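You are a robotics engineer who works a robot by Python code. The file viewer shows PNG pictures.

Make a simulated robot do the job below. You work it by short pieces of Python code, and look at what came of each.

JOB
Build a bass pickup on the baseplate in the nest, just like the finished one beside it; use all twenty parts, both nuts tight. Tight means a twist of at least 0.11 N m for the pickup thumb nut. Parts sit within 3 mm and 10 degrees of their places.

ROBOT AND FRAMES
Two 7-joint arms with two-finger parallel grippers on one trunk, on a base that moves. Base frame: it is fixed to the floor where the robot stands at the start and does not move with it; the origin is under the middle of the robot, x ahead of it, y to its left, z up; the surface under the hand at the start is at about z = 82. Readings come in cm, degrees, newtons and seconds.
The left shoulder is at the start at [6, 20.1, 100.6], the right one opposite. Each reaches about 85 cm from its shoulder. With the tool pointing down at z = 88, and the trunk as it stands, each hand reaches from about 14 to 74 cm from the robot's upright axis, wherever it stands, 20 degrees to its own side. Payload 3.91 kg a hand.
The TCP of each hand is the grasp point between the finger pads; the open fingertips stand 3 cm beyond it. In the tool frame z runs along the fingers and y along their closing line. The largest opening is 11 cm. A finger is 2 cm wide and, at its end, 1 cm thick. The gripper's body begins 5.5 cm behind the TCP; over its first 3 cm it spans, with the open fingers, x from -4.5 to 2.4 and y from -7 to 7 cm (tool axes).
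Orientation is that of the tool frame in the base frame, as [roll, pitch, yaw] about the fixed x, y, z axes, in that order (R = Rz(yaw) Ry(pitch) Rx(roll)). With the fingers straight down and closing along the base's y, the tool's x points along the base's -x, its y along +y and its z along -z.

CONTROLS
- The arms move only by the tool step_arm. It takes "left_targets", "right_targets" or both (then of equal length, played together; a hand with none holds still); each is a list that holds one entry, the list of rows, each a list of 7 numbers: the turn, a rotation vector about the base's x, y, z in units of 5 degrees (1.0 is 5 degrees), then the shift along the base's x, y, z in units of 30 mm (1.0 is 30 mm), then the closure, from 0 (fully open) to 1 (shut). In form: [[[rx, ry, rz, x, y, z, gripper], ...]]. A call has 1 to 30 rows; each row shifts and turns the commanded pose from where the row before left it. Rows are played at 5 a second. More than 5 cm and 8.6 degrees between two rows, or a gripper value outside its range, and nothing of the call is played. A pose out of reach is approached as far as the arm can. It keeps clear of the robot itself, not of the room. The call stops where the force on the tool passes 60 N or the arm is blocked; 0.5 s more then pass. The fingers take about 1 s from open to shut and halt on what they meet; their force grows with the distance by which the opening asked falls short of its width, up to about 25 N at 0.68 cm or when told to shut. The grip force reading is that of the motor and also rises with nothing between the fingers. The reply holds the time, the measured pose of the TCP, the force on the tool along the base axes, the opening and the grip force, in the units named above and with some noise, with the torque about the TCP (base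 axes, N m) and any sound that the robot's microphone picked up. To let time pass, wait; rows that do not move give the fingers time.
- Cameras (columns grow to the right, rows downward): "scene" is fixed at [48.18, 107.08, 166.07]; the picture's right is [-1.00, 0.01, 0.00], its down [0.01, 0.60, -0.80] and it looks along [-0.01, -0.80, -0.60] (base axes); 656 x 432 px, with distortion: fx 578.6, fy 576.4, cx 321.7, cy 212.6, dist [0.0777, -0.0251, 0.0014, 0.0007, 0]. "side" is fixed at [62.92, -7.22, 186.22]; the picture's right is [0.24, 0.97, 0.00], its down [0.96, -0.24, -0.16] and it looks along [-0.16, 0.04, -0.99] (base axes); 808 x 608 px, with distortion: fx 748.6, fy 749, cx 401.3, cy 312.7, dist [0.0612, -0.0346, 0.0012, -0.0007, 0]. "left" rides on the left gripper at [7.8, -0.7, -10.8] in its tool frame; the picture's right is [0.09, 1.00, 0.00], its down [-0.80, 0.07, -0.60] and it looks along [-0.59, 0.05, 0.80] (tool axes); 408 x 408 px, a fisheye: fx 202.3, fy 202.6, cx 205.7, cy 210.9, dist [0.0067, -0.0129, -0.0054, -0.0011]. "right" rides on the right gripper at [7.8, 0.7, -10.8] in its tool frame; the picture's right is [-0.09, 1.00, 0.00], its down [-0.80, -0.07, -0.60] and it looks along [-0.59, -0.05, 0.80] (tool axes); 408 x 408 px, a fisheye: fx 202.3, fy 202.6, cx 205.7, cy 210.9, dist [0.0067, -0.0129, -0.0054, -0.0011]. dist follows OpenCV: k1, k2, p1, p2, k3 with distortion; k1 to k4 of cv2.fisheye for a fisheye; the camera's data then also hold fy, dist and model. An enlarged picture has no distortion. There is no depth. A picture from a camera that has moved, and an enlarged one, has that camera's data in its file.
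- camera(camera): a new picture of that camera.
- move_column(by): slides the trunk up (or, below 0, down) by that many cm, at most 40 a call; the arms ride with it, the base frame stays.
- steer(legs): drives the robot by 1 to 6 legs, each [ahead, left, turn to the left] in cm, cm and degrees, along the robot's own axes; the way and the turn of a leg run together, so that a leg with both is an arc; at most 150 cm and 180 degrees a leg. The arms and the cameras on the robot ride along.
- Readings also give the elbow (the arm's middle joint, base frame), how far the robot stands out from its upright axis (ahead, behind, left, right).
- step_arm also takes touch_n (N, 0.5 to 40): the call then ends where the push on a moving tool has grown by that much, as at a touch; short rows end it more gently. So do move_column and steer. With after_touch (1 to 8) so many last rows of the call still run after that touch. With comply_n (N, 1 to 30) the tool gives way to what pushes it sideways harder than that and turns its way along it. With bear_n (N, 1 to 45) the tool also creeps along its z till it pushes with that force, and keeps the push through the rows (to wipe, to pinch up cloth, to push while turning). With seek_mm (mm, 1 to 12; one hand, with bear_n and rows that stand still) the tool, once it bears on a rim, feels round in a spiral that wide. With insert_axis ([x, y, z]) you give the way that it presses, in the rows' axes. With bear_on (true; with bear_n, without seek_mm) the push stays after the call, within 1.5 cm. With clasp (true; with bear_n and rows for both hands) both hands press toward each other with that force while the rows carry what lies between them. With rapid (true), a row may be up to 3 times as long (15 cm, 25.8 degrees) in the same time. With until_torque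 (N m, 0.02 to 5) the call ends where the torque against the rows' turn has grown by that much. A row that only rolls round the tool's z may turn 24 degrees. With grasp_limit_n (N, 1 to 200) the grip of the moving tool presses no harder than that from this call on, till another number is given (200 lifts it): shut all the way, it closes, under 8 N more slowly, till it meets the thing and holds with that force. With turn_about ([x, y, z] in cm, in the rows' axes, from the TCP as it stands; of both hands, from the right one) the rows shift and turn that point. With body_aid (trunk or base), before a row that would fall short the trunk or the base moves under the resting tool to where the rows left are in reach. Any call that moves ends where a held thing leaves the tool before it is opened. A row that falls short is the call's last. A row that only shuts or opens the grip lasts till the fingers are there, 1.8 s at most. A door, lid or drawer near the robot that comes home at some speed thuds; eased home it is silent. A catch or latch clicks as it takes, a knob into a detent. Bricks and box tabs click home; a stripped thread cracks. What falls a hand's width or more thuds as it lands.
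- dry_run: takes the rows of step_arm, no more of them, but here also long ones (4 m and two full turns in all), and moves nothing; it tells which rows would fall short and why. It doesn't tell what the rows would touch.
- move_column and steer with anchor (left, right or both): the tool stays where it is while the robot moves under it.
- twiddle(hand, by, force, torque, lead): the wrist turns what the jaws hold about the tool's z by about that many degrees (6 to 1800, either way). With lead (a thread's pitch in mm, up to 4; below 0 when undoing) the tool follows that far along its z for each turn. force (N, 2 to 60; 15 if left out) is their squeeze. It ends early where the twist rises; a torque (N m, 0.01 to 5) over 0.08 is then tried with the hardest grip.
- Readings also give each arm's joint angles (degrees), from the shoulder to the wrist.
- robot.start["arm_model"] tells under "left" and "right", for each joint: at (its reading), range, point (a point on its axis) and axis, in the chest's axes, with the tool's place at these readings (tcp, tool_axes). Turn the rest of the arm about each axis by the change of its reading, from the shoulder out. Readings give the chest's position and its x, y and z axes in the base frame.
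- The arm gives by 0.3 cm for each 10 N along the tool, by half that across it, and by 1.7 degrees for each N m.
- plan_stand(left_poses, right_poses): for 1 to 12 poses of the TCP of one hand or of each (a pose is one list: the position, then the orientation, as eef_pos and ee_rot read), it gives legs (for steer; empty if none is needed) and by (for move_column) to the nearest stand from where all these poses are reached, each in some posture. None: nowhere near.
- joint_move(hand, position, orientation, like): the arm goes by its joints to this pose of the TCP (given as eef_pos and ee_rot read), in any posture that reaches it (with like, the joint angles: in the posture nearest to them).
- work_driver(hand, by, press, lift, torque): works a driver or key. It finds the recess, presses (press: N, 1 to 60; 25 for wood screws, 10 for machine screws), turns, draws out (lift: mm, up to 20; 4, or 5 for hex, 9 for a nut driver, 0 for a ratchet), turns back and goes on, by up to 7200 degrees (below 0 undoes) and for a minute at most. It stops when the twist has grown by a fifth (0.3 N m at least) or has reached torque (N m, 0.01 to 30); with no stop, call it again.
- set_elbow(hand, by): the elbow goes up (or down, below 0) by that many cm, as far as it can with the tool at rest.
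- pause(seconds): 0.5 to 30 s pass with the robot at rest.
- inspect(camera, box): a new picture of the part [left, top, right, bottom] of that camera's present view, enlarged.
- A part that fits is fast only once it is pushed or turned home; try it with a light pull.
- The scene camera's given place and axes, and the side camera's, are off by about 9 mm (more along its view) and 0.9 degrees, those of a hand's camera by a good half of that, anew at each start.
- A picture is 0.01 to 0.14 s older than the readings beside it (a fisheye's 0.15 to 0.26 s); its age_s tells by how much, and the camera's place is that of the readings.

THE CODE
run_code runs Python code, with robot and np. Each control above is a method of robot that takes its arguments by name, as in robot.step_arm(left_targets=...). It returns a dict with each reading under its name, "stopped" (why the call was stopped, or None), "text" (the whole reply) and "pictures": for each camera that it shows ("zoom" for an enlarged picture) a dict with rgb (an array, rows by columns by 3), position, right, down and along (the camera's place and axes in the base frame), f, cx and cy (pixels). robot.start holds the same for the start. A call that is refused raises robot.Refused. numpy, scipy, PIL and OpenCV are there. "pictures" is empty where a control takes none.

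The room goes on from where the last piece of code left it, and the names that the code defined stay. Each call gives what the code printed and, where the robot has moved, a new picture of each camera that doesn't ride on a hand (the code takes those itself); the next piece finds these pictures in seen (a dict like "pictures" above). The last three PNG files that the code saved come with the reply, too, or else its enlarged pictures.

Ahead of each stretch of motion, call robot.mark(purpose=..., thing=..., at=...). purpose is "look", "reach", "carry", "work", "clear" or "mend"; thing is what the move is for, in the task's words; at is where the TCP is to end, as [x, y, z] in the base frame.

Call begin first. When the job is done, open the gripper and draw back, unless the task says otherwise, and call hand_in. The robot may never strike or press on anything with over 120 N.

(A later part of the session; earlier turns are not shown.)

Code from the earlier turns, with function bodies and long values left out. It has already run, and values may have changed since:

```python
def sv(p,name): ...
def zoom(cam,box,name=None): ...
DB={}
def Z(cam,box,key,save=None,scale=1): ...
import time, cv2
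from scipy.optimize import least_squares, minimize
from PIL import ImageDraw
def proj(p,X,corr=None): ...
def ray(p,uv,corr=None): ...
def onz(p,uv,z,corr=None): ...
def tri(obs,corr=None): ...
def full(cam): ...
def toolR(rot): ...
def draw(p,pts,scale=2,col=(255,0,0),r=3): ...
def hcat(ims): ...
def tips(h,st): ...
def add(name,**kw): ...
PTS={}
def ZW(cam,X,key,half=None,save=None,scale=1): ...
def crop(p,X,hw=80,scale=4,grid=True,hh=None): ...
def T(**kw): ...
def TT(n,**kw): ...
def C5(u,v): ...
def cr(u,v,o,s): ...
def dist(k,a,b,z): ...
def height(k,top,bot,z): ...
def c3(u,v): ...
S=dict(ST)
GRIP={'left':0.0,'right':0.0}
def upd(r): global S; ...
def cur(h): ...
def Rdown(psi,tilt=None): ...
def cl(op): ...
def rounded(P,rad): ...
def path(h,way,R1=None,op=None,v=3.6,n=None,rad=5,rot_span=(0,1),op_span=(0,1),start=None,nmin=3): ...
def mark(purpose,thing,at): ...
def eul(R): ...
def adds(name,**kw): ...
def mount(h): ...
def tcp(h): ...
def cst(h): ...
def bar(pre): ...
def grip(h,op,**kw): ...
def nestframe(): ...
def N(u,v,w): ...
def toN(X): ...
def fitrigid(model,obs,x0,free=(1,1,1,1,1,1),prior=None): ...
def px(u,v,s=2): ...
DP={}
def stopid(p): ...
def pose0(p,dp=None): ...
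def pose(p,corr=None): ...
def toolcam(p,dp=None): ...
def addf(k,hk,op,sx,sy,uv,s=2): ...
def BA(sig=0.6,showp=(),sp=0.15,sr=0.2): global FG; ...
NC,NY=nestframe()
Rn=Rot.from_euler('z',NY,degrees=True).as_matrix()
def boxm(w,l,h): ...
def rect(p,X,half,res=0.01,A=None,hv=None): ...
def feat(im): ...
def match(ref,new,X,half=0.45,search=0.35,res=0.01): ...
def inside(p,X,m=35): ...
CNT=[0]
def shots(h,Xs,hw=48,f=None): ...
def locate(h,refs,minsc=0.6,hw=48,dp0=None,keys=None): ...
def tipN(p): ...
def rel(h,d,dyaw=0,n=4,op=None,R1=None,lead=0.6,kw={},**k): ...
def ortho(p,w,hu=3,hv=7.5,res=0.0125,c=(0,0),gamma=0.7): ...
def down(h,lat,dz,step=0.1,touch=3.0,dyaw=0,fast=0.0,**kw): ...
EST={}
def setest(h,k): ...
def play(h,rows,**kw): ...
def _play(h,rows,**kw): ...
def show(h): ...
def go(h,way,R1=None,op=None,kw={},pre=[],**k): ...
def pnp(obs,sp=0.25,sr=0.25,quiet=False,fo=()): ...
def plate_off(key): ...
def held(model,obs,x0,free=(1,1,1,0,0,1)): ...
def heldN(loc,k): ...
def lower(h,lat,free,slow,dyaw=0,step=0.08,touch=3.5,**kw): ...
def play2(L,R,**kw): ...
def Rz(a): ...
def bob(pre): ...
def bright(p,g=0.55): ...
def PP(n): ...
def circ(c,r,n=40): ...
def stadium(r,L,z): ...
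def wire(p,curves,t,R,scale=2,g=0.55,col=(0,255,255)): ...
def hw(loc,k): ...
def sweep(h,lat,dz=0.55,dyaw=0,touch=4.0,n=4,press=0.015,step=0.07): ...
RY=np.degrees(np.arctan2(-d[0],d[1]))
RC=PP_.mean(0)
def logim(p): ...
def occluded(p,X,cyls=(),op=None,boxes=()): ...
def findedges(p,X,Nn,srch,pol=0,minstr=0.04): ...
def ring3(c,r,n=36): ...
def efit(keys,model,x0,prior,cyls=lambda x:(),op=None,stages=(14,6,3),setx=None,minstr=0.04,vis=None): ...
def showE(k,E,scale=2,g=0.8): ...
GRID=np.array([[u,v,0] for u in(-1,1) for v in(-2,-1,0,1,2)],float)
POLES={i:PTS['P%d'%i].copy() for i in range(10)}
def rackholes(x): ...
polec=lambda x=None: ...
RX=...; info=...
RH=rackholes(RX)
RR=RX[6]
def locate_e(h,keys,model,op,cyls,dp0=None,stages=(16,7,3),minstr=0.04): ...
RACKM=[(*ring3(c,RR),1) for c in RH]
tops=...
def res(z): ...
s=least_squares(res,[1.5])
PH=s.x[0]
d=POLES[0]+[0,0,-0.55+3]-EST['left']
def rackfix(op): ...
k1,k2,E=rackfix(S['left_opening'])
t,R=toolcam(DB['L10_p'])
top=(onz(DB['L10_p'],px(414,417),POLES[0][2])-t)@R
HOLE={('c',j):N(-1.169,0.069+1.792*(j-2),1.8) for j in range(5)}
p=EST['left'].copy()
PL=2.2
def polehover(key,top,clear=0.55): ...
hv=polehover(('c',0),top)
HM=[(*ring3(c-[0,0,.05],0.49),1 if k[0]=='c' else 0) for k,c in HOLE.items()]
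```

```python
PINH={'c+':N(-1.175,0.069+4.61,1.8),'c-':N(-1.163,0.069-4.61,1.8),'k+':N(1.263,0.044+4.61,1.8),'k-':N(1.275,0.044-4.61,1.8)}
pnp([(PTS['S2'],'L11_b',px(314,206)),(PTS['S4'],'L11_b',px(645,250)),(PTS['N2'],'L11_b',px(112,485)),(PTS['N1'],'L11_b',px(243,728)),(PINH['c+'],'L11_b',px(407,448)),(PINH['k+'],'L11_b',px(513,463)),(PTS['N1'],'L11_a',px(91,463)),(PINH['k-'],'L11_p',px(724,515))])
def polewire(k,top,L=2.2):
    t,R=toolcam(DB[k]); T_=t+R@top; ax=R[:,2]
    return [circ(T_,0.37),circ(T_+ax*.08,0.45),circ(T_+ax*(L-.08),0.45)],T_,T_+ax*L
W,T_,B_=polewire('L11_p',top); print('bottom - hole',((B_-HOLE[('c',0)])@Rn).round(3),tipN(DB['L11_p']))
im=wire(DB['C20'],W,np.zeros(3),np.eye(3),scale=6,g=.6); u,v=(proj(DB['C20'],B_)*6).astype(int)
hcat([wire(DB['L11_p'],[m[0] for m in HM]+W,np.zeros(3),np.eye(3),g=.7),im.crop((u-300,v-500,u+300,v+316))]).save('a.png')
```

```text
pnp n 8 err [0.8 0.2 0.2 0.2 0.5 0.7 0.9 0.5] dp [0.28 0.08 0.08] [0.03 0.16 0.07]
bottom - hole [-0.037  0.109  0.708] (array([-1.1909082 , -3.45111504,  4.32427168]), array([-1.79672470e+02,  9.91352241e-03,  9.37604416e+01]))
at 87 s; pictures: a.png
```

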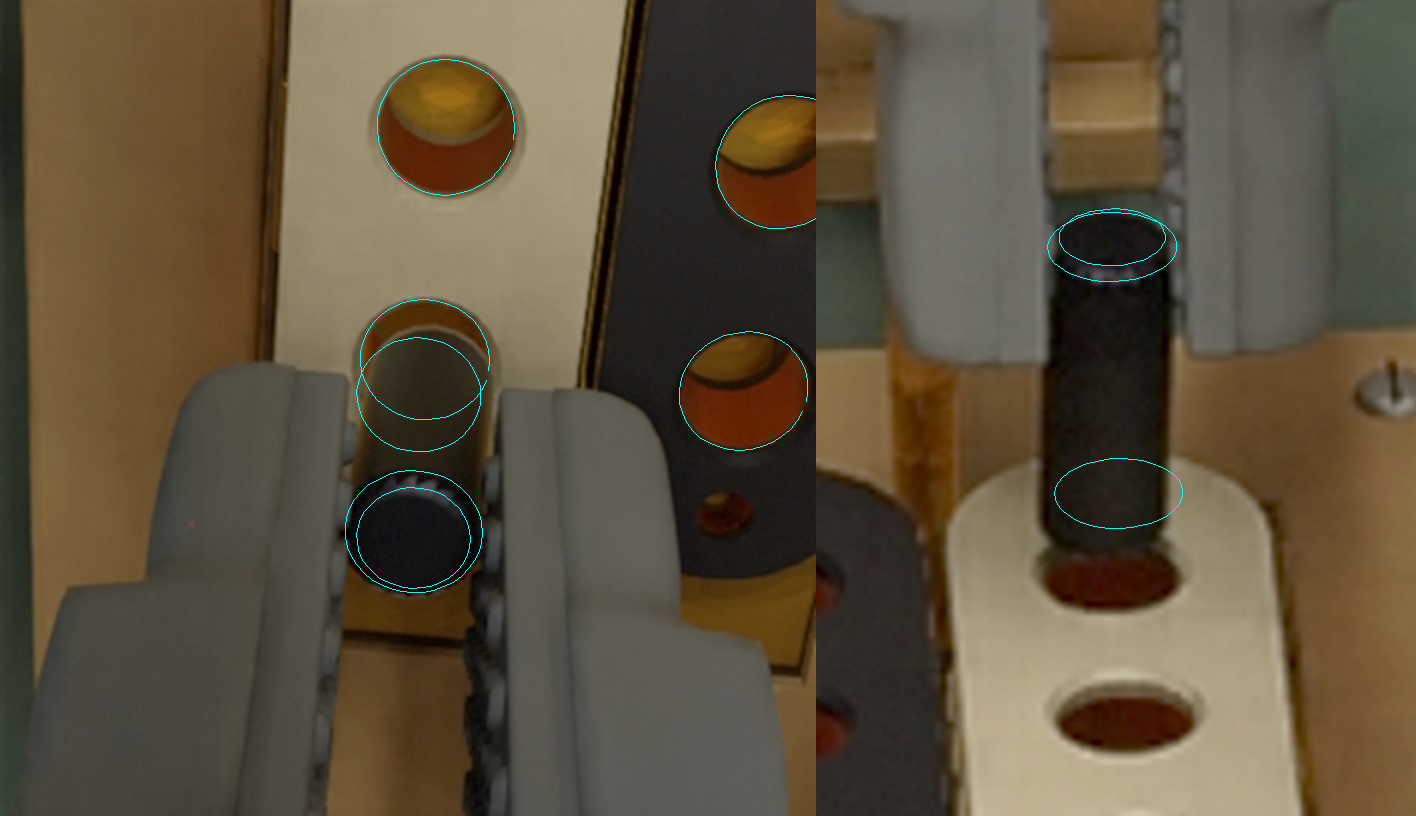

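```python
def insert(h,lat,gap,depth,touch=4.0):
    g=GRIP[h]; f=max(gap-0.12,0.05)
    rows=[[0,0,0,lat[0]/3*0.6,lat[1]/3*0.6,-f*0.45/3,g],[0,0,0,lat[0]/3*0.4,lat[1]/3*0.4,-f*0.55/3,g]]
    rows+=[[0,0,0,0,0,-0.13/3,g]]*4
    rest=gap+depth-f-0.52-0.15; m=int(np.ceil(rest/0.33)); rows+=[[0,0,0,0,0,-rest/m/3,g]]*m+[[0,0,0,0,0,-0.12/3,g]]*4
    return play(h,rows,touch_n=touch)
REF_P=[(PTS['S2'],'L11_b',.45),(PTS['S4'],'L11_b',.45),(PTS['N2'],'L11_b',.5),(PTS['N1'],'L11_a',.5),(PINH['c+'],'L11_b',.3),(PINH['k+'],'L11_b',.3)]
insert('left',Rn@[-0.04,-0.07,0],0.5,1.8)
def nestfix(refs=None):
    CNT[0]+=1; ks=['l%d%s'%(CNT[0],s) for s in 'abp']
    Z('left',[135,85,275,225],ks[0]); Z('left',[115,20,305,200],ks[1]); Z('left',[168,142,236,210],ks[2])
    locate('left',refs or REF_P,keys=ks[:2]); return ks
ks=nestfix(); W,T_,B_=polewire(ks[2],top,2.4); print('bottom - hole',((B_-HOLE[('c',0)])@Rn).round(3),tipN(DB[ks[2]]))
ZW('scene',N(0,-2,2),'C21')
hcat([wire(DB[ks[2]],[m[0] for m in HM]+W,np.zeros(3),np.eye(3),g=.7,scale=1.5),crop(DB['C21'],N(0,-2,2),75,4)]).save('a.png')
```

```text
left t 90.3 pos [50.74, -15.54, 88.18] rot [-179.6, 0.1, 93.7] F [-0.4, -0.4, -0.1] Tq [0.0, 0.02, -0.01] open 0.85 gf 16.9 | stopped in row 14 (left hand): the force on the tool changed by as much as  []
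pnp n 6 err [0.1 0.  0.3 0.2 0.2 0.3] dp [ 0.16 -0.03  0.08] [0.04 0.22 0.12]
scores [0.99, 0.99, 0.97, 0.95, 0.94, 0.97]
bottom - hole [ 0.048 -0.014 -1.888] (array([-1.10973851, -3.56767267,  1.92822107]), array([-179.80897944,    0.18581672,   93.73361854]))
crop origin 251 146 scale 4
at 90 s; pictures: scene, side, a.png
```

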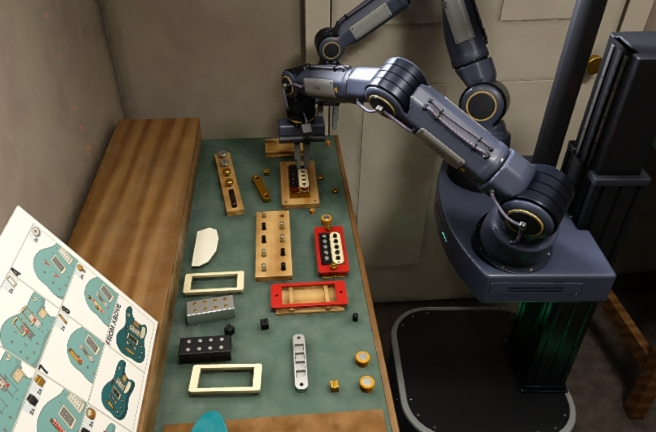

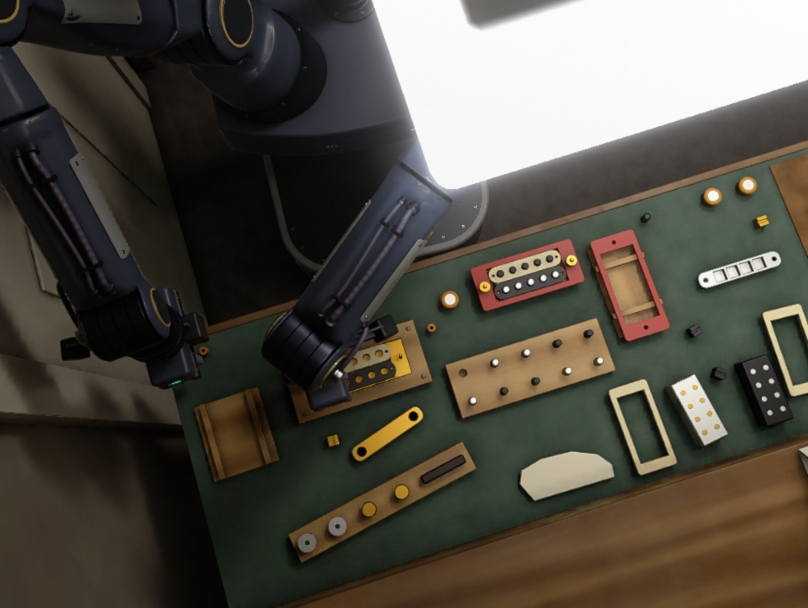

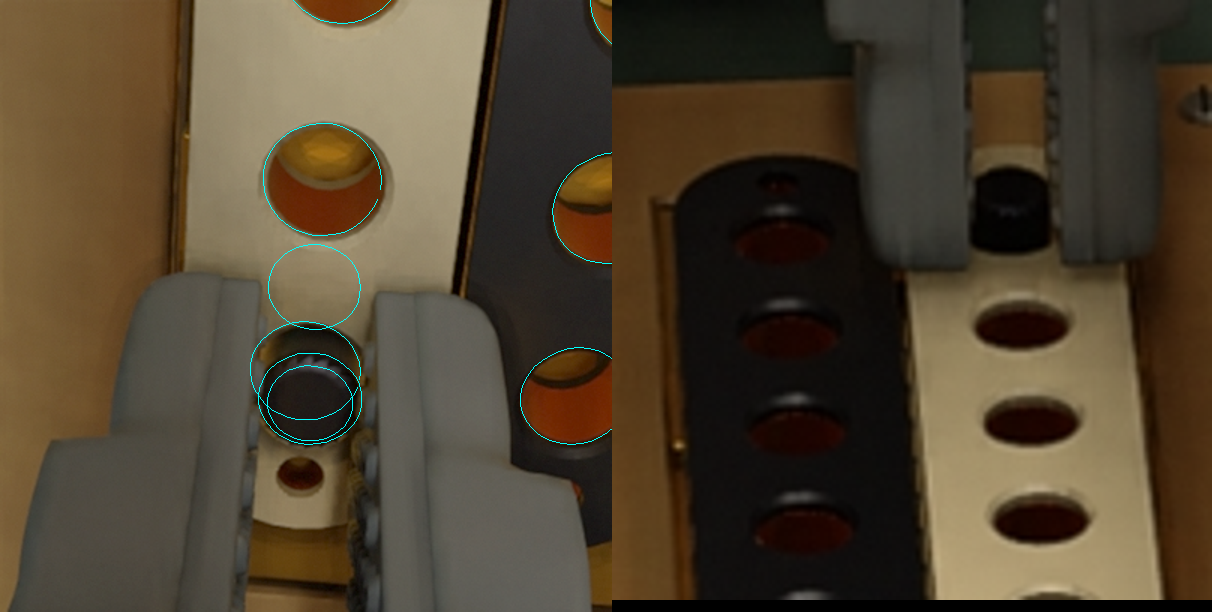

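```python
PL=2.31
REF_P+=[(N(-4.27,9.27,0),'L11_b',.4),(N(4.27,9.27,0),'L11_b',.4)]
FFR=[np.array([-0.1,-0.04,0.15])]; FFN=[np.array([0.0,0.1,0.15])]
def fitpole(k,top):
    t,R=toolcam(DB[k]); C=(pose(DB[k])[1]-t)@R; a0=np.arctan2(C[1]-top[1],C[0]-top[0])
    def arc(c,z,a,r=0.45):
        Nn=np.stack([np.cos(a),np.sin(a),0*a],1); Tn=np.stack([-np.sin(a),np.cos(a),0*a],1)
        return t+(np.array([c[0],c[1],z])+r*Nn)@R.T,Nn@R.T,0
    aa=np.radians(np.linspace(-62,62,25))
    M=lambda x:[arc(x[:2],top[2]+0.08,a0+np.pi+aa),arc(x[2:],top[2]+PL-0.08,a0+aa)]
    x,info,E=efit([k],M,[top[0],top[1],top[0],top[1]],[.12,.06,.2,.2],stages=(9,4,2),minstr=0.02)
    return np.r_[x[:2],top[2]],np.r_[x[2:],top[2]+PL],info,E
def pw(k,tp,bt):
    t,R=toolcam(DB[k]); T_,B_=t+R@tp,t+R@bt; ax=(B_-T_)/PL
    return [circ(T_+ax*.08,0.45),circ(B_-ax*.08,0.45)],T_,B_
def fetch(i,key,name):
    global top,bot,ks,KEY
    KEY=key; p=EST['left'].copy()
    mark('clear','pole piece',p+[0,0,2])
    play('left',[[0,0,0,0,0,0.03/3,cl(1.45)]]*2)
    g=POLES[i]+[0,0,-0.6+3]; gc=g-np.mean(FFR,0); zt=NC[2]+3.9+3
    mark('reach',name,g)
    go('left',[[p[0],p[1],zt],[gc[0],gc[1],zt],gc],Rdown(90+NY),op=2.0,op_span=(0.3,0.6),rad=1.8,v=3.0)
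    k1,k2,E=rackfix(2.0); t,R=toolcam(DB[k1]); e=t+R@[0,0,3]+[0,0,3]-g; FFR.append(e+g-gc); print('at rack, off by',e.round(2)); setest('left',k1)
    c=np.array([-e[0] if abs(e[0])>0.12 else 0,-e[1] if abs(e[1])>0.35 else 0,-e[2] if abs(e[2])>0.17 else 0])
    rows=([[0,0,0,*(0.8*c/3),GRIP['left']]] if c.any() else [])+[[0,0,0,0,0,0,1.0]]
    play('left',rows,grasp_limit_n=17)
    assert 0.7<S['left_opening']<1.0
    k1,k2,E=rackfix(0.85); t,R=toolcam(DB[k1]); top=(POLES[i]-t)@R; top[1]=0; print('top in tool',top.round(3)); setest('left',k1); del POLES[i]
    p=EST['left'].copy(); hv=polehover(key,top,0.45); hc=hv-np.mean(FFN,0); zt=NC[2]+3.45+PL+top[2]
    mark('carry',name,hv-[0,0,2.2])
    go('left',[[p[0],p[1],zt],[hc[0],hc[1],zt],hc],Rdown(90+NY),rad=1.8,v=3.0)
    ks=nestfix(); FFN.append(setest('left',ks[2])-hc)
    top,bot,info,E=fitpole(ks[2],top); W,T_,B_=pw(ks[2],top,bot); print('pole',top.round(3),bot.round(3),info,'bottom - hole',((B_-HOLE[key])@Rn).round(3))
    ZW('scene',B_,'Cp'); im=wire(DB['Cp'],W,np.zeros(3),np.eye(3),scale=5,g=.6); u,v=(proj(DB['Cp'],B_)*5).astype(int)
    im1=wire(DB[ks[2]],[circ(HOLE[key]-[0,0,.05],.49)],np.zeros(3),np.eye(3),g=.7,col=(255,0,0)); dr=ImageDraw.Draw(im1)
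    for c in W:
        for q in (proj(DB[ks[2]],c)+0.5)*2-0.5: dr.ellipse([q[0]-1,q[1]-1,q[0]+1,q[1]+1],fill=(0,255,255))
    hcat([im1.crop((200,130,650,680)),im.crop((u-200,v-380,u+200,v+170))]).save('a.png')
setest('left',ks[2])
fetch(5,('k',0),'silver pole piece')
```

```text
left t 91.3 pos [50.71, -15.53, 88.19] rot [179.9, 0.0, 93.8] F [-0.3, -0.3, 0.4] Tq [-0.03, -0.01, -0.01] open 1.42 gf 0.0 |  []
left t 94.1 pos [59.46, 2.37, 87.18] rot [-179.8, -0.2, 93.6] F [-0.1, 0.2, 0.3] Tq [-0.02, -0.01, -0.03] open 2.03 gf 0.0 |  []
edge fit {'n': 237, 'inl': 0.97, 'med': 0.2} dp [ 0.06 -0.03  0.08] [-0.25  0.18  0.36]
at rack, off by [ 0.03 -0.04  0.1 ]
left t 95.2 pos [59.47, 2.33, 87.23] rot [-179.7, -0.3, 93.6] F [0.24, -0.17, 0.29] Tq [-0.05, -0.01, 0.02] open 0.82 gf 18.2 |  []
edge fit {'n': 209, 'inl': 0.98, 'med': 0.19} dp [ 0.09 -0.1   0.11] [-0.1   0.02  0.12]
top in tool [0.098 0.    2.34 ]
left t 98.0 pos [53.21, -15.54, 89.94] rot [179.8, 0.1, 93.7] F [-0.6, 0.4, 0.2] Tq [0.01, 0.03, -0.01] open 0.82 gf 18.0 |  []
pnp n 7 err [0.1 0.2 0.5 0.4 0.3 0.1 0.2] dp [ 0.1  -0.04 -0.02] [-0.19  0.11  0.14]
scores [0.96, 0.97, None, 0.77, 0.88, 0.89, 0.99, 0.98]
pole [ 0.027 -0.018  2.34 ] [ 0.105 -0.036  4.65 ] {'n': 46, 'inl': 0.89, 'med': 0.21} bottom - hole [ 0.038 -0.053  0.307]
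at 98 s; pictures: scene, side, a.png
```

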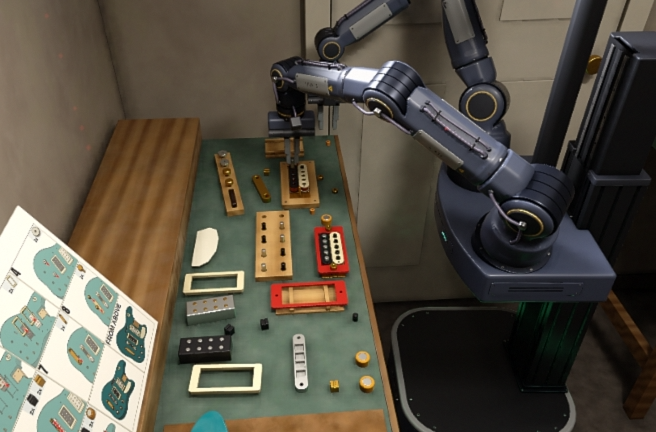

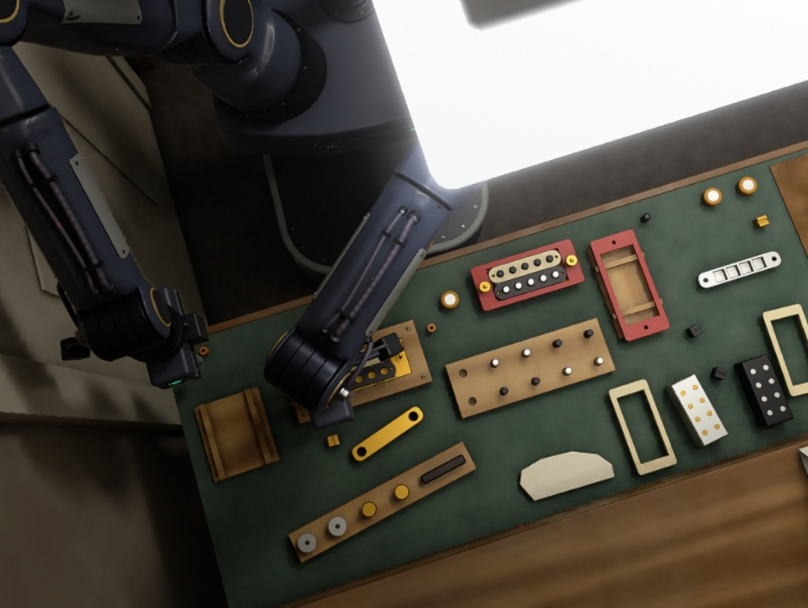

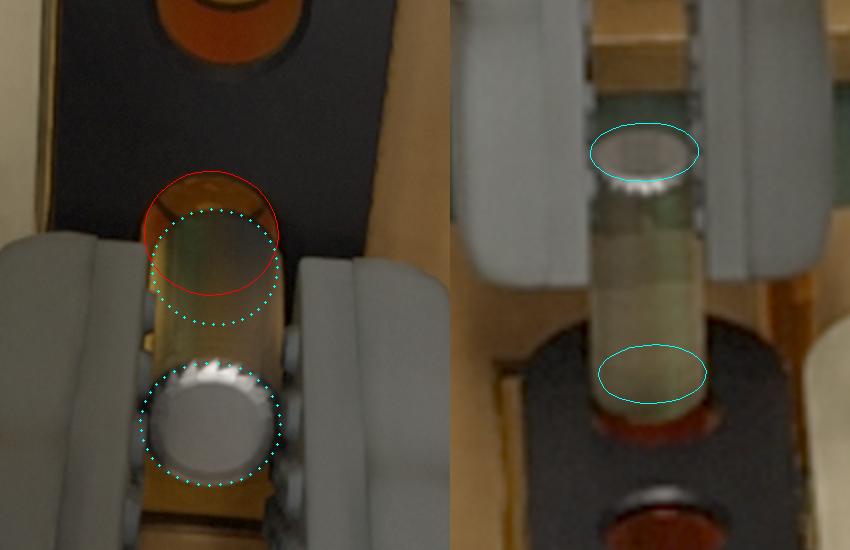

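```python
W,T_,B_=pw(ks[2],top,bot)
t,R=toolcam(DB[ks[2]]); w=0.82/2+FG[2]
fing=[np.array([t+R@[sx*FG[0],sy*w,z] for sx,z in((1,1),(1,3),(-1,3))]) for sy in(-1,1)]
im=wire(DB['Cp'],[circ(c,.54) for c in HOLE.values()]+[circ(T_,.37),circ(B_,.37)]+fing+[circ(HOLE[('c',0)]+[0,0,.51],.37)],np.zeros(3),np.eye(3),scale=7,g=.55); u,v=(proj(DB['Cp'],N(0,-2,2.4))*7).astype(int)
im.crop((u-450,v-550,u+450,v+450)).save('a.png')
print('model pole tops above its bobbin',np.mean([PTS['M%d'%i][2] for i in range(5)])-T(S_model=(557,213,1),C_model6=(*cr(701,775,(163,36),3),1))[0][2])
```

```text
model pole tops above its bobbin 0.3858718428399328
at 98 s; pictures: a.png
```

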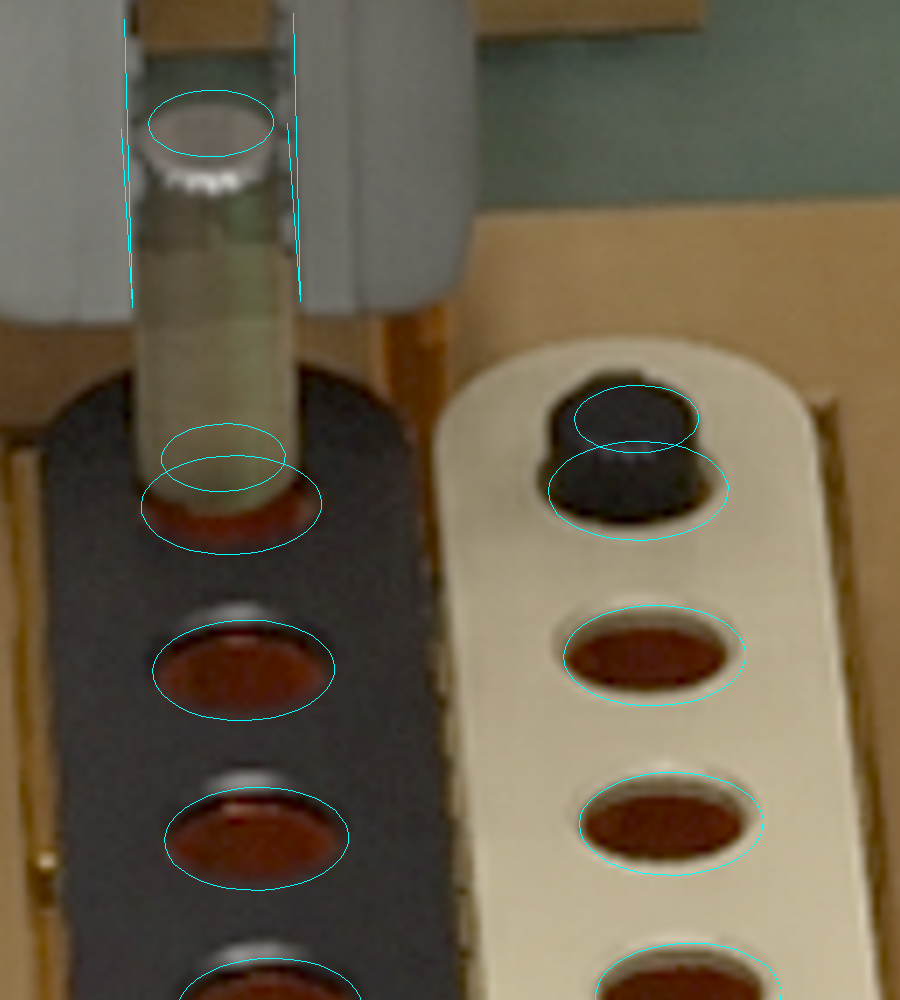

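```python
SEATED={('c',0)}
def holemodel(k):
    C=pose(DB[k])[1]; M=[]
    for key,c in HOLE.items():
        if key in SEATED: continue
        X,Nn=ring3(c-[0,0,.05],0.49,48); d=C-c; d=d[:2]/np.linalg.norm(d[:2])
        M.append((X,Nn,1 if key[0]=='c' else -1))
    return M
def report(k,tag):
    t,R=toolcam(DB[k]); w=0.82/2+FG[2]
    print(tag,'tips',toN(t+R@[0,0,3]).round(3),'eul',eul(R).round(2),'scene tip y',(proj(DB['Cp'],t+R@[FG[0],w,3])*7+3).round(0)-[u-450,v-550])
report(ks[2],'patch'); dp_patch=DP[DB[ks[2]]['_sid']].copy()
W,T_,B_=pw(ks[2],top,bot)
cy=[(HOLE[k],0.5,NC[2]+1.8,NC[2]+2.35) for k in SEATED]+[(B_,0.52,B_[2],T_[2])]
E=locate_e('left',ks,holemodel(ks[0]),0.82,cy,dp0=dp_patch,stages=(3,2))
report(ks[2],'edges'); W,T_,B_=pw(ks[2],top,bot); print('bottom - hole',((B_-HOLE[KEY])@Rn).round(3))
hcat([showE(ks[0],E),draw(DB[ks[1]],[r[0] for r in REF_P])]).save('a.png')
```

```text
patch tips [ 1.336 -3.691  3.758] eul [179.77   0.23  93.62] scene tip y [133. 307.]
edge fit {'n': 804, 'inl': 0.87, 'med': 0.31} dp [ 1.17  1.53 -0.07] [ 0.26 -0.16  0.27]
edges tips [ 1.397 -3.71   3.712] eul [-178.72   -0.94   93.56] scene tip y [122. 312.]
bottom - hole [ 0.057 -0.038  0.264]
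at 98 s; pictures: a.png
```

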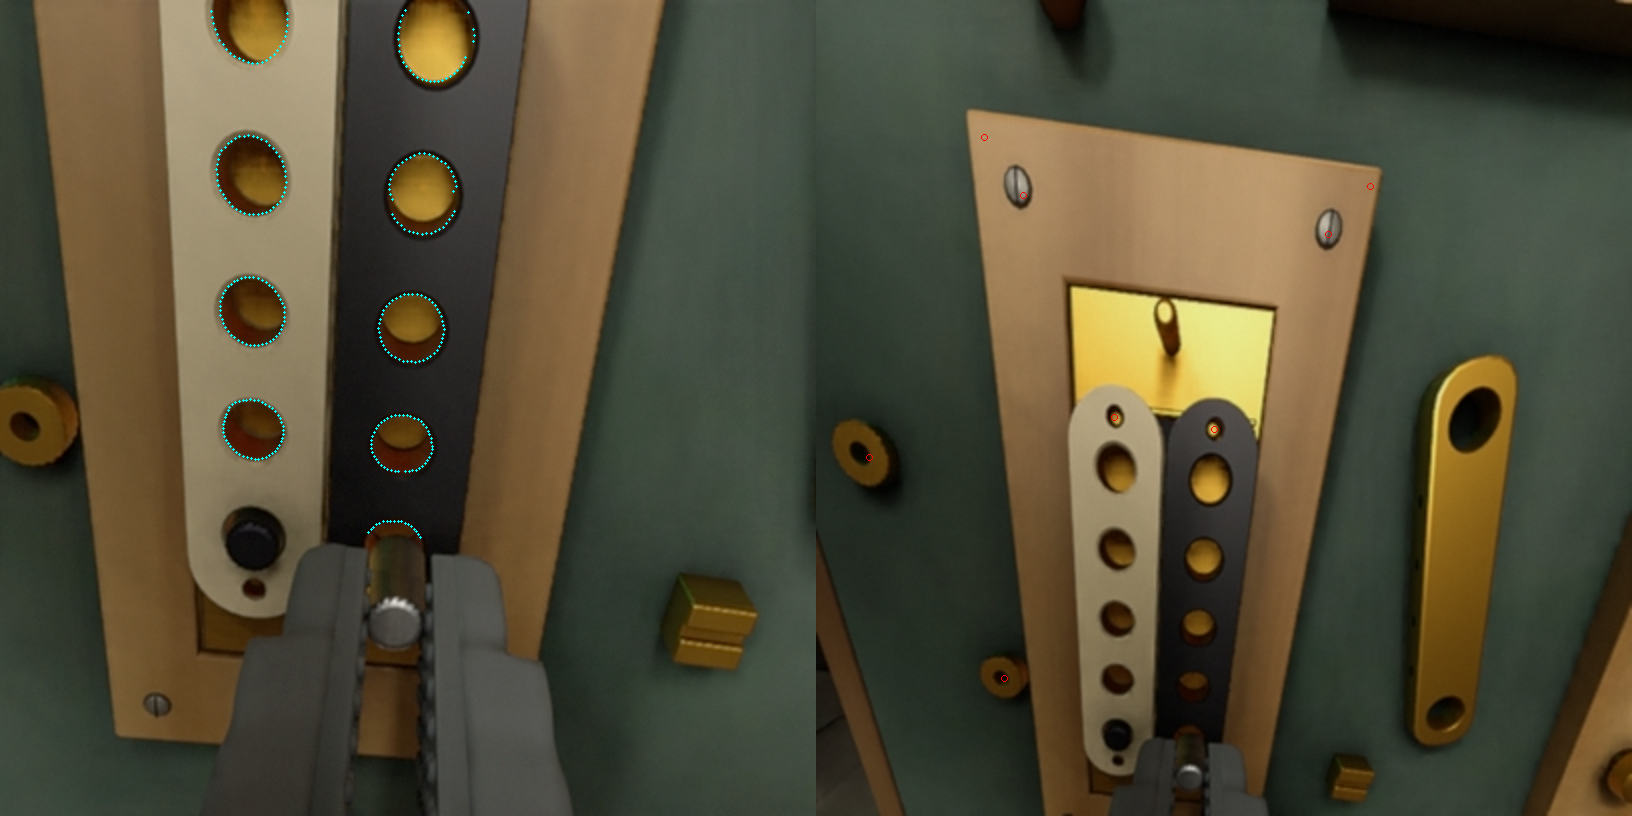

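```python
DP[DB[ks[2]]['_sid']]=dp_patch
ob=[]
for X,rk,half in REF_P:
    k=[k for k in ks[:2] if inside(DB[k],X)]
    if k:
        uv,sc=match(DB[rk],DB[k[0]],X,half,0.12)
        if sc>0.6: ob.append((X,k[0],uv))
ob.append((PTS['S1'],ks[0],px(157,705)))
o7=lambda a,b:np.array([(u-450+a+0.5)/7-0.5,(v-550+b+0.5)/7-0.5])
pnp(ob,fo=[((FG[0],w,3),'Cp',o7(131,322)),((FG[0],-w,3),'Cp',o7(302,315))])
report(ks[2],'joint'); W,T_,B_=pw(ks[2],top,bot); e=(B_-HOLE[KEY])@Rn; print(e.round(3))
REF_P+=[(PTS['S1'],ks[0],.45)]
def seat(bias=(0,0.03,-0.05),touch=4.0):
    global ks
    W,T_,B_=pw(ks[2],top,bot); e=(B_-HOLE[KEY])@Rn+np.array([bias[0],-bias[1],bias[2]])
    tipw=tipN(DB[ks[2]])[0][2]+bias[2]
    depth=min(1.8,tipw-1.8-e[2]-0.12)
    g=GRIP['left']; lat=Rn@[-0.85*e[0],-0.85*e[1],0]; f=max(e[2]-0.15,0.03)
    rows=[[0,0,0,lat[0]/3*0.65,lat[1]/3*0.65,-f*0.4/3,g],[0,0,0,lat[0]/3*0.35,lat[1]/3*0.35,-f*0.6/3,g]]+[[0,0,0,0,0,-0.13/3,g]]*4
    rest=e[2]+depth-f-0.52-0.15; m=int(np.ceil(rest/0.35)); rows+=[[0,0,0,0,0,-rest/m/3,g]]*m+[[0,0,0,0,0,-0.15/3,g]]
    play('left',rows,touch_n=touch)
    ks=nestfix(); W,T_,B_=pw(ks[2],top,bot); e=(B_-HOLE[KEY])@Rn; print('bottom - hole',e.round(3),'tips',tipN(DB[ks[2]])[0].round(2)); setest('left',ks[2])
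    ok=e[2]<-1.2
    if ok: SEATED.add(KEY)
    else: wire(DB[ks[2]],[circ(HOLE[KEY]-[0,0,.05],.49)]+W,np.zeros(3),np.eye(3),g=.7).save('a.png')
    return ok
if seat(bias=(0,0,0)): fetch(1,('k',1),'silver pole piece')
```

```text
pnp n 8 err [0.  0.5 0.4 0.5 0.4 0.3 0.6 1.3 0.6 0.7] dp [0.15 0.09 0.03] [-0.16  0.11  0.08]
joint tips [ 1.347 -3.682  3.694] eul [1.7991e+02 1.7000e-01 9.3660e+01] scene tip y [131. 318.]
[ 0.045 -0.041  0.243]
left t 100.3 pos [53.06, -15.55, 88.24] rot [179.8, 0.1, 93.7] F [-0.2, 0.4, -0.2] Tq [0.01, 0.0, -0.02] open 0.82 gf 18.0 |  []
pnp n 6 err [0.1 0.1 0.5 0.5 0.4 0.3] dp [ 0.06 -0.17  0.05] [-0.02  0.22  0.07]
scores [0.96, 0.98, None, 0.8, 0.88, 0.83, None, 0.98, None]
bottom - hole [-0.089 -0.078 -1.44 ] tips [ 1.21 -3.71  2.01]
left t 101.3 pos [53.01, -15.46, 88.25] rot [179.9, 0.0, 93.7] F [0.4, 0.3, -0.3] Tq [-0.01, -0.01, -0.02] open 1.45 gf 0.1 |  []
left t 104.5 pos [55.19, 6.85, 87.03] rot [179.9, 0.0, 93.7] F [0.0, -0.1, -0.4] Tq [0.01, -0.01, 0.0] open 2.03 gf 0.0 |  []
edge fit {'n': 252, 'inl': 0.97, 'med': 0.21} dp [0.14 0.25 0.08] [-0.03  0.03  0.27]
at rack, off by [ 0.04  0.13 -0.19]
left t 105.5 pos [55.36, 6.76, 87.15] rot [-179.8, -0.1, 93.7] F [-0.8, -0.4, 0.6] Tq [0.04, -0.01, 0.01] open 0.8 gf 17.7 |  []
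edge fit {'n': 216, 'inl': 0.99, 'med': 0.19} dp [0.22 0.07 0.08] [-0.04  0.04  0.03]
top in tool [-0.16   0.     2.174]
left t 108.5 pos [52.96, -13.62, 89.9] rot [-179.8, -0.1, 93.7] F [-0.4, 0.2, -0.9] Tq [0.04, -0.01, 0.0] open 0.8 gf 17.3 |  []
pnp n 7 err [0.1 0.2 0.4 0.3 0.4 0.1 0.1] dp [ 0.19 -0.12  0.02] [0.02 0.22 0.11]
scores [0.95, 0.96, None, 0.72, 0.82, 0.8, 0.98, 0.97, None]
pole [-0.237 -0.02   2.174] [-0.143 -0.007  4.484] {'n': 45, 'inl': 0.96, 'med': 0.23} bottom - hole [-0.122 -0.177  0.374]
at 109 s; pictures: scene, side, a.png
```

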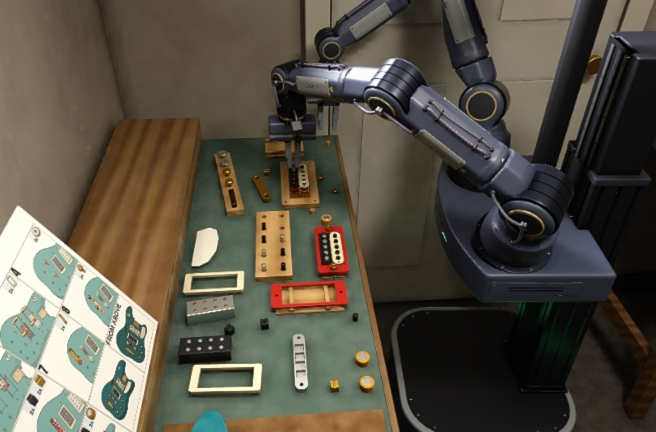

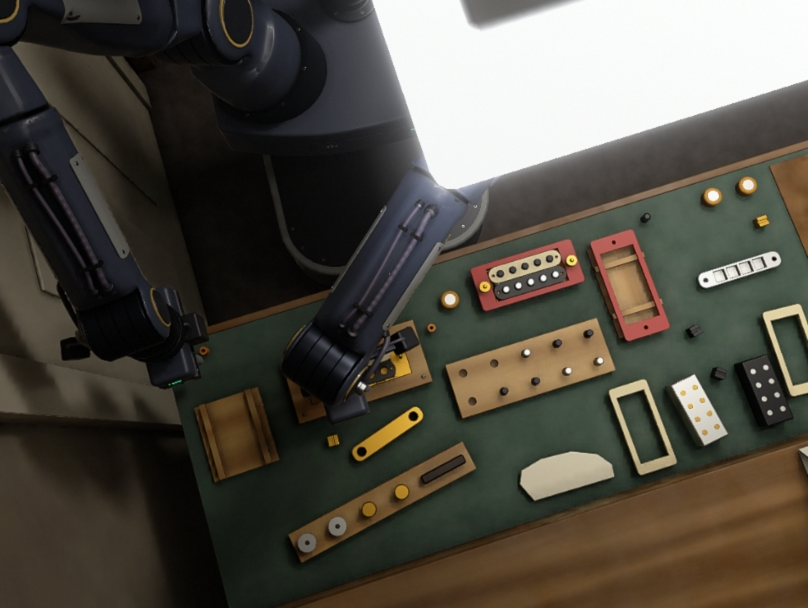

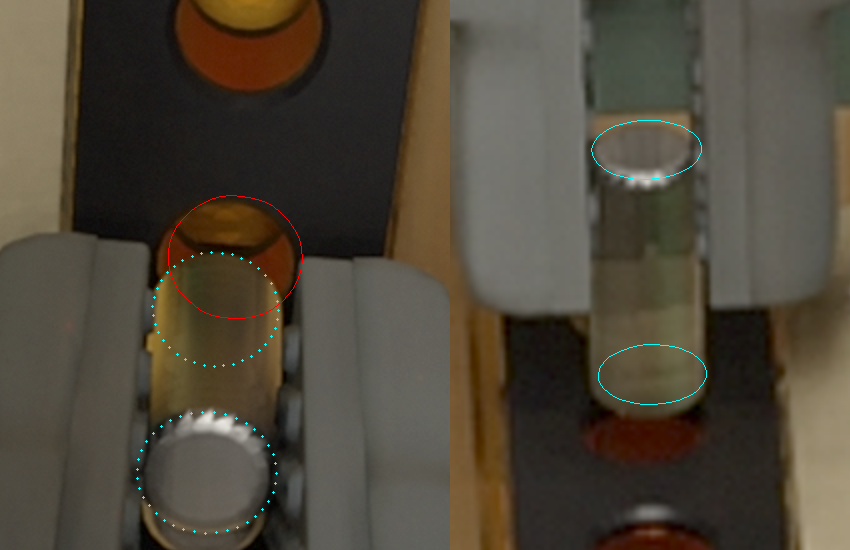

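```python
def fixhole():
    C=pose(DB[ks[0]])[1]; row=[k for k in HOLE if k[0]==KEY[0] and k not in SEATED and abs(k[1]-KEY[1])<=1]
    def M(x):
        out=[]
        for k in row:
            c=HOLE[k]+Rn@[x[0],x[1],-0.05]; a0=np.arctan2(*(C-c)[1::-1]); a=a0+np.radians(np.linspace(-95,95,33)); Nn=np.stack([np.cos(a),np.sin(a),0*a],1)
            out.append((c+0.49*Nn,Nn,1 if k[0]=='c' else -1))
        return out
    W,T_,B_=pw(ks[2],top,bot)
    x,info,E=efit([ks[2],ks[0]],M,[0,0],[.1,.1],cyls=lambda x:[(B_,0.5,B_[2],T_[2])],op=0.82,stages=(8,4,2),minstr=0.03)
    print('hole shift',x.round(3),info)
    if info['n']>15 and np.abs(x).max()<0.16:
        for k in HOLE:
            if k[0]==KEY[0]: HOLE[k]=HOLE[k]+Rn@[x[0],x[1],0]
    print('bottom - hole',((B_-HOLE[KEY])@Rn).round(3))
def view():
    W,T_,B_=pw(ks[2],top,bot)
    im=wire(DB['Cp'],W,np.zeros(3),np.eye(3),scale=5,g=.6); u,v=(proj(DB['Cp'],B_)*5).astype(int)
    im1=wire(DB[ks[2]],[circ(HOLE[KEY]-[0,0,.05],.49)],np.zeros(3),np.eye(3),g=.7,col=(255,0,0)); dr=ImageDraw.Draw(im1)
    for c in W:
        for q in (proj(DB[ks[2]],c)+0.5)*2-0.5: dr.ellipse([q[0]-1,q[1]-1,q[0]+1,q[1]+1],fill=(0,255,255))
    hcat([im1.crop((200,130,650,680)),im.crop((u-200,v-380,u+200,v+170))]).save('a.png')
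REF_P=[r for r in REF_P if r[1]!='L11_b' or not any(np.allclose(r[0],PINH[k]) for k in('c+','k+'))]
fixhole()
if seat(bias=(0,-0.02,-0.05)):
    fetch(6,('c',1),'black pole piece'); fixhole(); view()
```

```text
hole shift [-0.065 -0.048] {'n': 98, 'inl': 0.94, 'med': 0.25}
bottom - hole [-0.056 -0.129  0.374]
left t 110.8 pos [53.03, -13.46, 88.23] rot [-179.8, -0.1, 93.7] F [-1.3, 0.4, 0.3] Tq [0.0, 0.03, 0.02] open 0.8 gf 17.1 |  []
pnp n 4 err [0.  0.  0.1 0.1] dp [ 0.06 -0.    0.1 ] [-0.05  0.2   0.24]
scores [0.95, 0.98, None, None, 0.99, 0.97, None]
bottom - hole [ 0.069  0.08  -1.162] tips [ 1.29 -1.57  2.12]
at 111 s; pictures: scene, side, a.png
```

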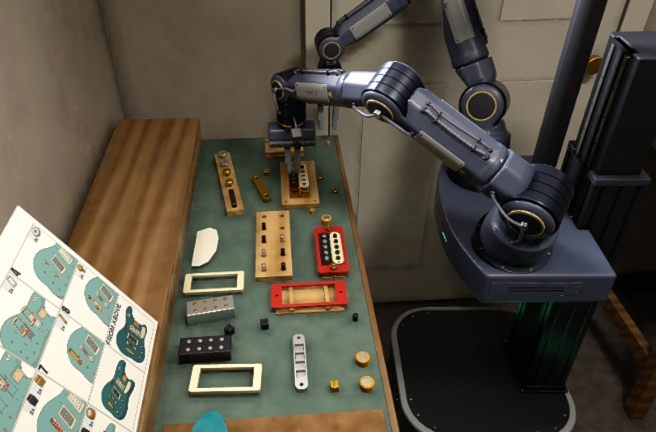

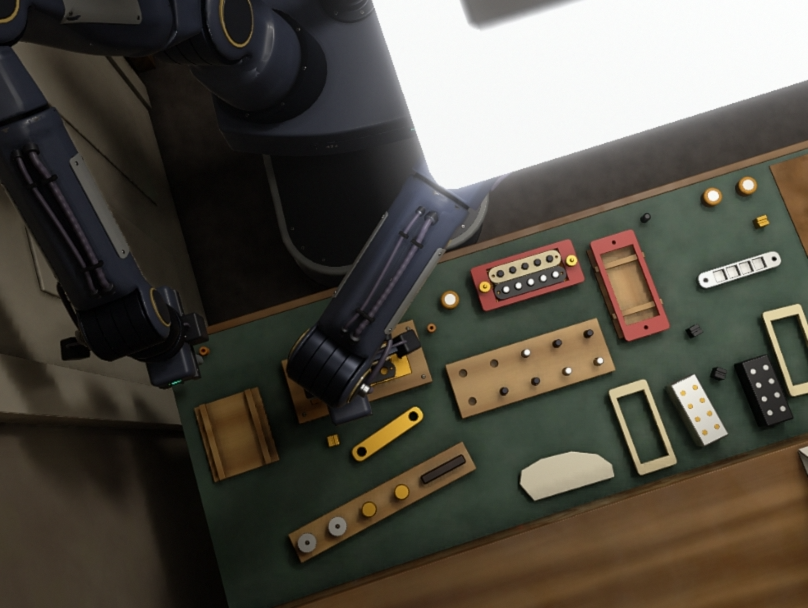

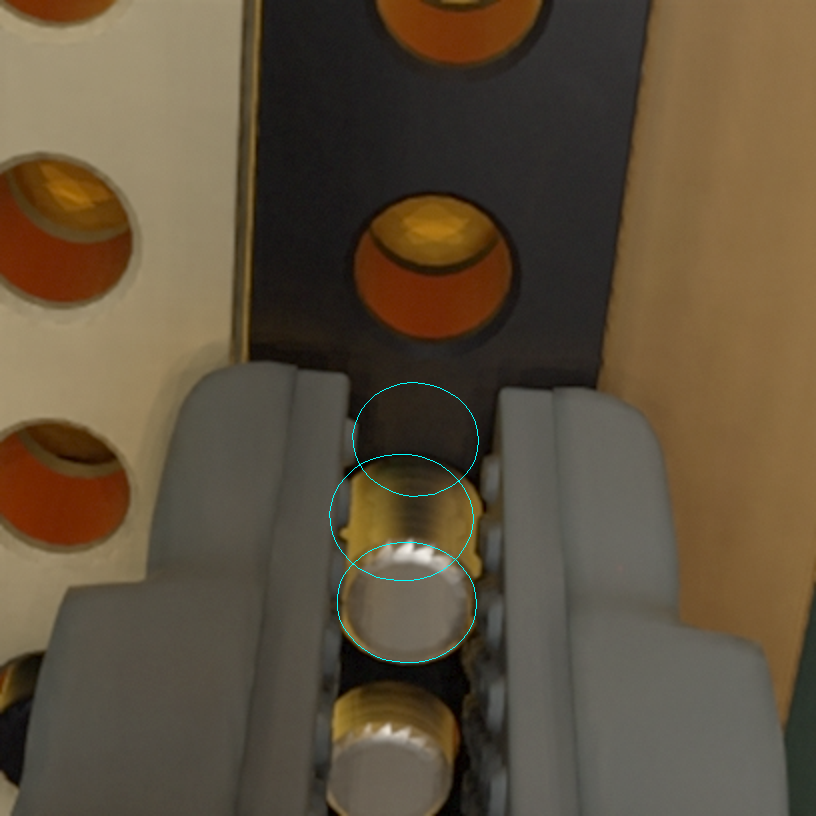

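```python
SEATED.add(KEY)
PTS['TP']=T(S_base=(1348,1029,1.8),R0_base=(980,1121,3))[0]; print(toN(PTS['TP']))
REF_P+=[(PTS['V2'],'L3_f',.35),(PTS['TP'],'S_base',.75)]
def nestfix(refs=None):
    CNT[0]+=1; ks=['l%d%s'%(CNT[0],s) for s in 'abp']
    Z('left',[135,85,275,225],ks[0]); Z('left',[168,142,236,210],ks[2]); f=full('left')
    rf=[r for r in REF_P if 12<proj(f,r[0])[1]<215 and not occluded(f,np.array([r[0]]),op=1.3)[0]]
    kk=shots('left',[r[0] for r in rf if not inside(DB[ks[0]],r[0],55)],60,f); ks[1]=kk[0]
    locate('left',rf,keys=[ks[0]]+kk,minsc=0.65,dp0=np.array([0,0,0,-0.03,0.15,0.1])); return ks
import inspect as _i
play('left',[[0,0,0,0,0,-0.17/3,GRIP['left']]],touch_n=4)
_PO=POLES
GD=0.5
def fetch(i,key,name):
    global top,bot,ks,KEY
    KEY=key; p=EST['left'].copy()
    mark('clear','pole piece',p+[0,0,2])
    play('left',[[0,0,0,0,0,0.0,cl(1.45)]]*2)
    g=POLES[i]+[0,0,-GD+3]; gc=g-np.mean(FFR[-4:],0); zt=NC[2]+3.9+3
    mark('reach',name,g)
    go('left',[[p[0],p[1],zt],[gc[0],gc[1],zt],gc],Rdown(90+NY),op=2.0,op_span=(0.3,0.6),rad=1.8,v=3.0)
    k1,k2,E=rackfix(2.0); t,R=toolcam(DB[k1]); e=t+R@[0,0,3]+[0,0,3]-g; FFR.append(e+g-gc); print('at rack, off by',e.round(2)); setest('left',k1)
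    c=np.array([-e[0] if abs(e[0])>0.12 else 0,-e[1] if abs(e[1])>0.35 else 0,-e[2] if (e[2]>0.08 or e[2]<-0.2) else 0])
    rows=([[0,0,0,*(c*[0.8,0.8,1.2]/3),GRIP['left']]] if c.any() else [])+[[0,0,0,0,0,0,1.0]]
    play('left',rows,grasp_limit_n=17)
    assert 0.7<S['left_opening']<1.0
    k1,k2,E=rackfix(0.85); t,R=toolcam(DB[k1]); top=(POLES[i]-t)@R; top[1]=0; print('top in tool',top.round(3)); setest('left',k1); del POLES[i]
    assert top[2]<2.7
    p=EST['left'].copy(); hv=polehover(key,top,0.45); hc=hv-np.mean(FFN[-4:],0); zt=NC[2]+3.45+PL+top[2]
    mark('carry',name,hv-[0,0,2.2])
    go('left',[[p[0],p[1],zt],[hc[0],hc[1],zt],hc],Rdown(90+NY),rad=1.8,v=3.0)
    ks=nestfix(); FFN.append(setest('left',ks[2])-hc)
    top,bot,info,E=fitpole(ks[2],top); W,T_,B_=pw(ks[2],top,bot); print('pole',top.round(3),bot.round(3),info)
    ZW('scene',B_,'Cp'); fixhole(); view()
def seat(bias=(0,-0.02,-0.05),touch=4.0):
    global ks
    W,T_,B_=pw(ks[2],top,bot); e=(B_-HOLE[KEY])@Rn+np.array([bias[0],-bias[1],bias[2]])
    tipw=tipN(DB[ks[2]])[0][2]+bias[2]
    depth=min(1.85,tipw-1.8-e[2])
    g=GRIP['left']; lat=Rn@[-0.75*e[0],-0.75*e[1],0]; f=max(e[2]-0.15,0.03)
    rows=[[0,0,0,lat[0]/3*0.65,lat[1]/3*0.65,-f*0.4/3,g],[0,0,0,lat[0]/3*0.35,lat[1]/3*0.35,-f*0.6/3,g]]+[[0,0,0,0,0,-0.13/3,g]]*4
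    rest=e[2]+depth-f-0.52-0.15; m=int(np.ceil(rest/0.35)); rows+=[[0,0,0,0,0,-rest/m/3,g]]*m+[[0,0,0,0,0,-0.15/3,g]]
    play('left',rows,touch_n=touch)
    ks=nestfix(); W,T_,B_=pw(ks[2],top,bot); e=(B_-HOLE[KEY])@Rn; print('IN: bottom - hole',e.round(3),'tips',tipN(DB[ks[2]])[0].round(2)); setest('left',ks[2])
    ok=e[2]<-1.1 and tipN(DB[ks[2]])[0][2]<2.25
    if ok: SEATED.add(KEY)
    else: wire(DB[ks[2]],[circ(HOLE[KEY]-[0,0,.05],.49)]+W,np.zeros(3),np.eye(3),g=.7).save('a.png')
    return ok
fetch(6,('c',1),'black pole piece')
```

```text
[8.16633719 5.51979849 0.0713122 ]
left t 111.4 pos [53.14, -13.42, 88.19] rot [-179.7, -0.1, 93.7] F [-2.3, 1.5, 1.6] Tq [0.03, 0.08, -0.01] open 0.8 gf 17.3 |  []
left t 112.3 pos [53.22, -13.56, 88.32] rot [-179.9, -0.1, 93.7] F [-1.25, 0.25, 2.3] Tq [0.0, 0.07, -0.04] open 1.44 gf 0.0 |  []
left t 115.3 pos [59.38, 6.91, 87.37] rot [-179.9, -0.2, 93.7] F [0.0, 0.2, 0.3] Tq [-0.01, 0.01, 0.0] open 2.04 gf 0.0 |  []
edge fit {'n': 268, 'inl': 0.94, 'med': 0.22} dp [0.08 0.02 0.14] [-0.21  0.08  0.16]
at rack, off by [0.07 0.11 0.07]
left t 116.6 pos [59.37, 6.95, 87.34] rot [-179.6, -0.3, 93.6] F [0.0, 0.0, -0.07] Tq [0.0, 0.01, -0.01] open 0.87 gf 13.8 |  []
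edge fit {'n': 255, 'inl': 0.96, 'med': 0.22} dp [0.17 0.03 0.01] [-0.11  0.01 -0.  ]
top in tool [-0.121  0.     2.401]
left t 119.8 pos [50.68, -13.64, 90.09] rot [179.9, -0.1, 93.6] F [0.1, 0.3, 0.0] Tq [0.0, -0.04, 0.01] open 0.86 gf 13.9 |  []
pnp n 7 err [0.2 0.2 0.1 0.2 0.1 0.1 0.2] dp [ 0.09 -0.01  0.07] [-0.09  0.04 -0.06]
scores [0.91, 0.95, 0.83, 0.94, 0.94, 0.93, 0.86, 0.53]
pole [-0.16  -0.012  2.401] [-0.051 -0.058  4.711] {'n': 49, 'inl': 0.92, 'med': 0.14}
hole shift [-0.001  0.013] {'n': 102, 'inl': 0.81, 'med': 0.47}
bottom - hole [-0.063 -0.041  0.227]
at 120 s; pictures: scene, side, a.png
```

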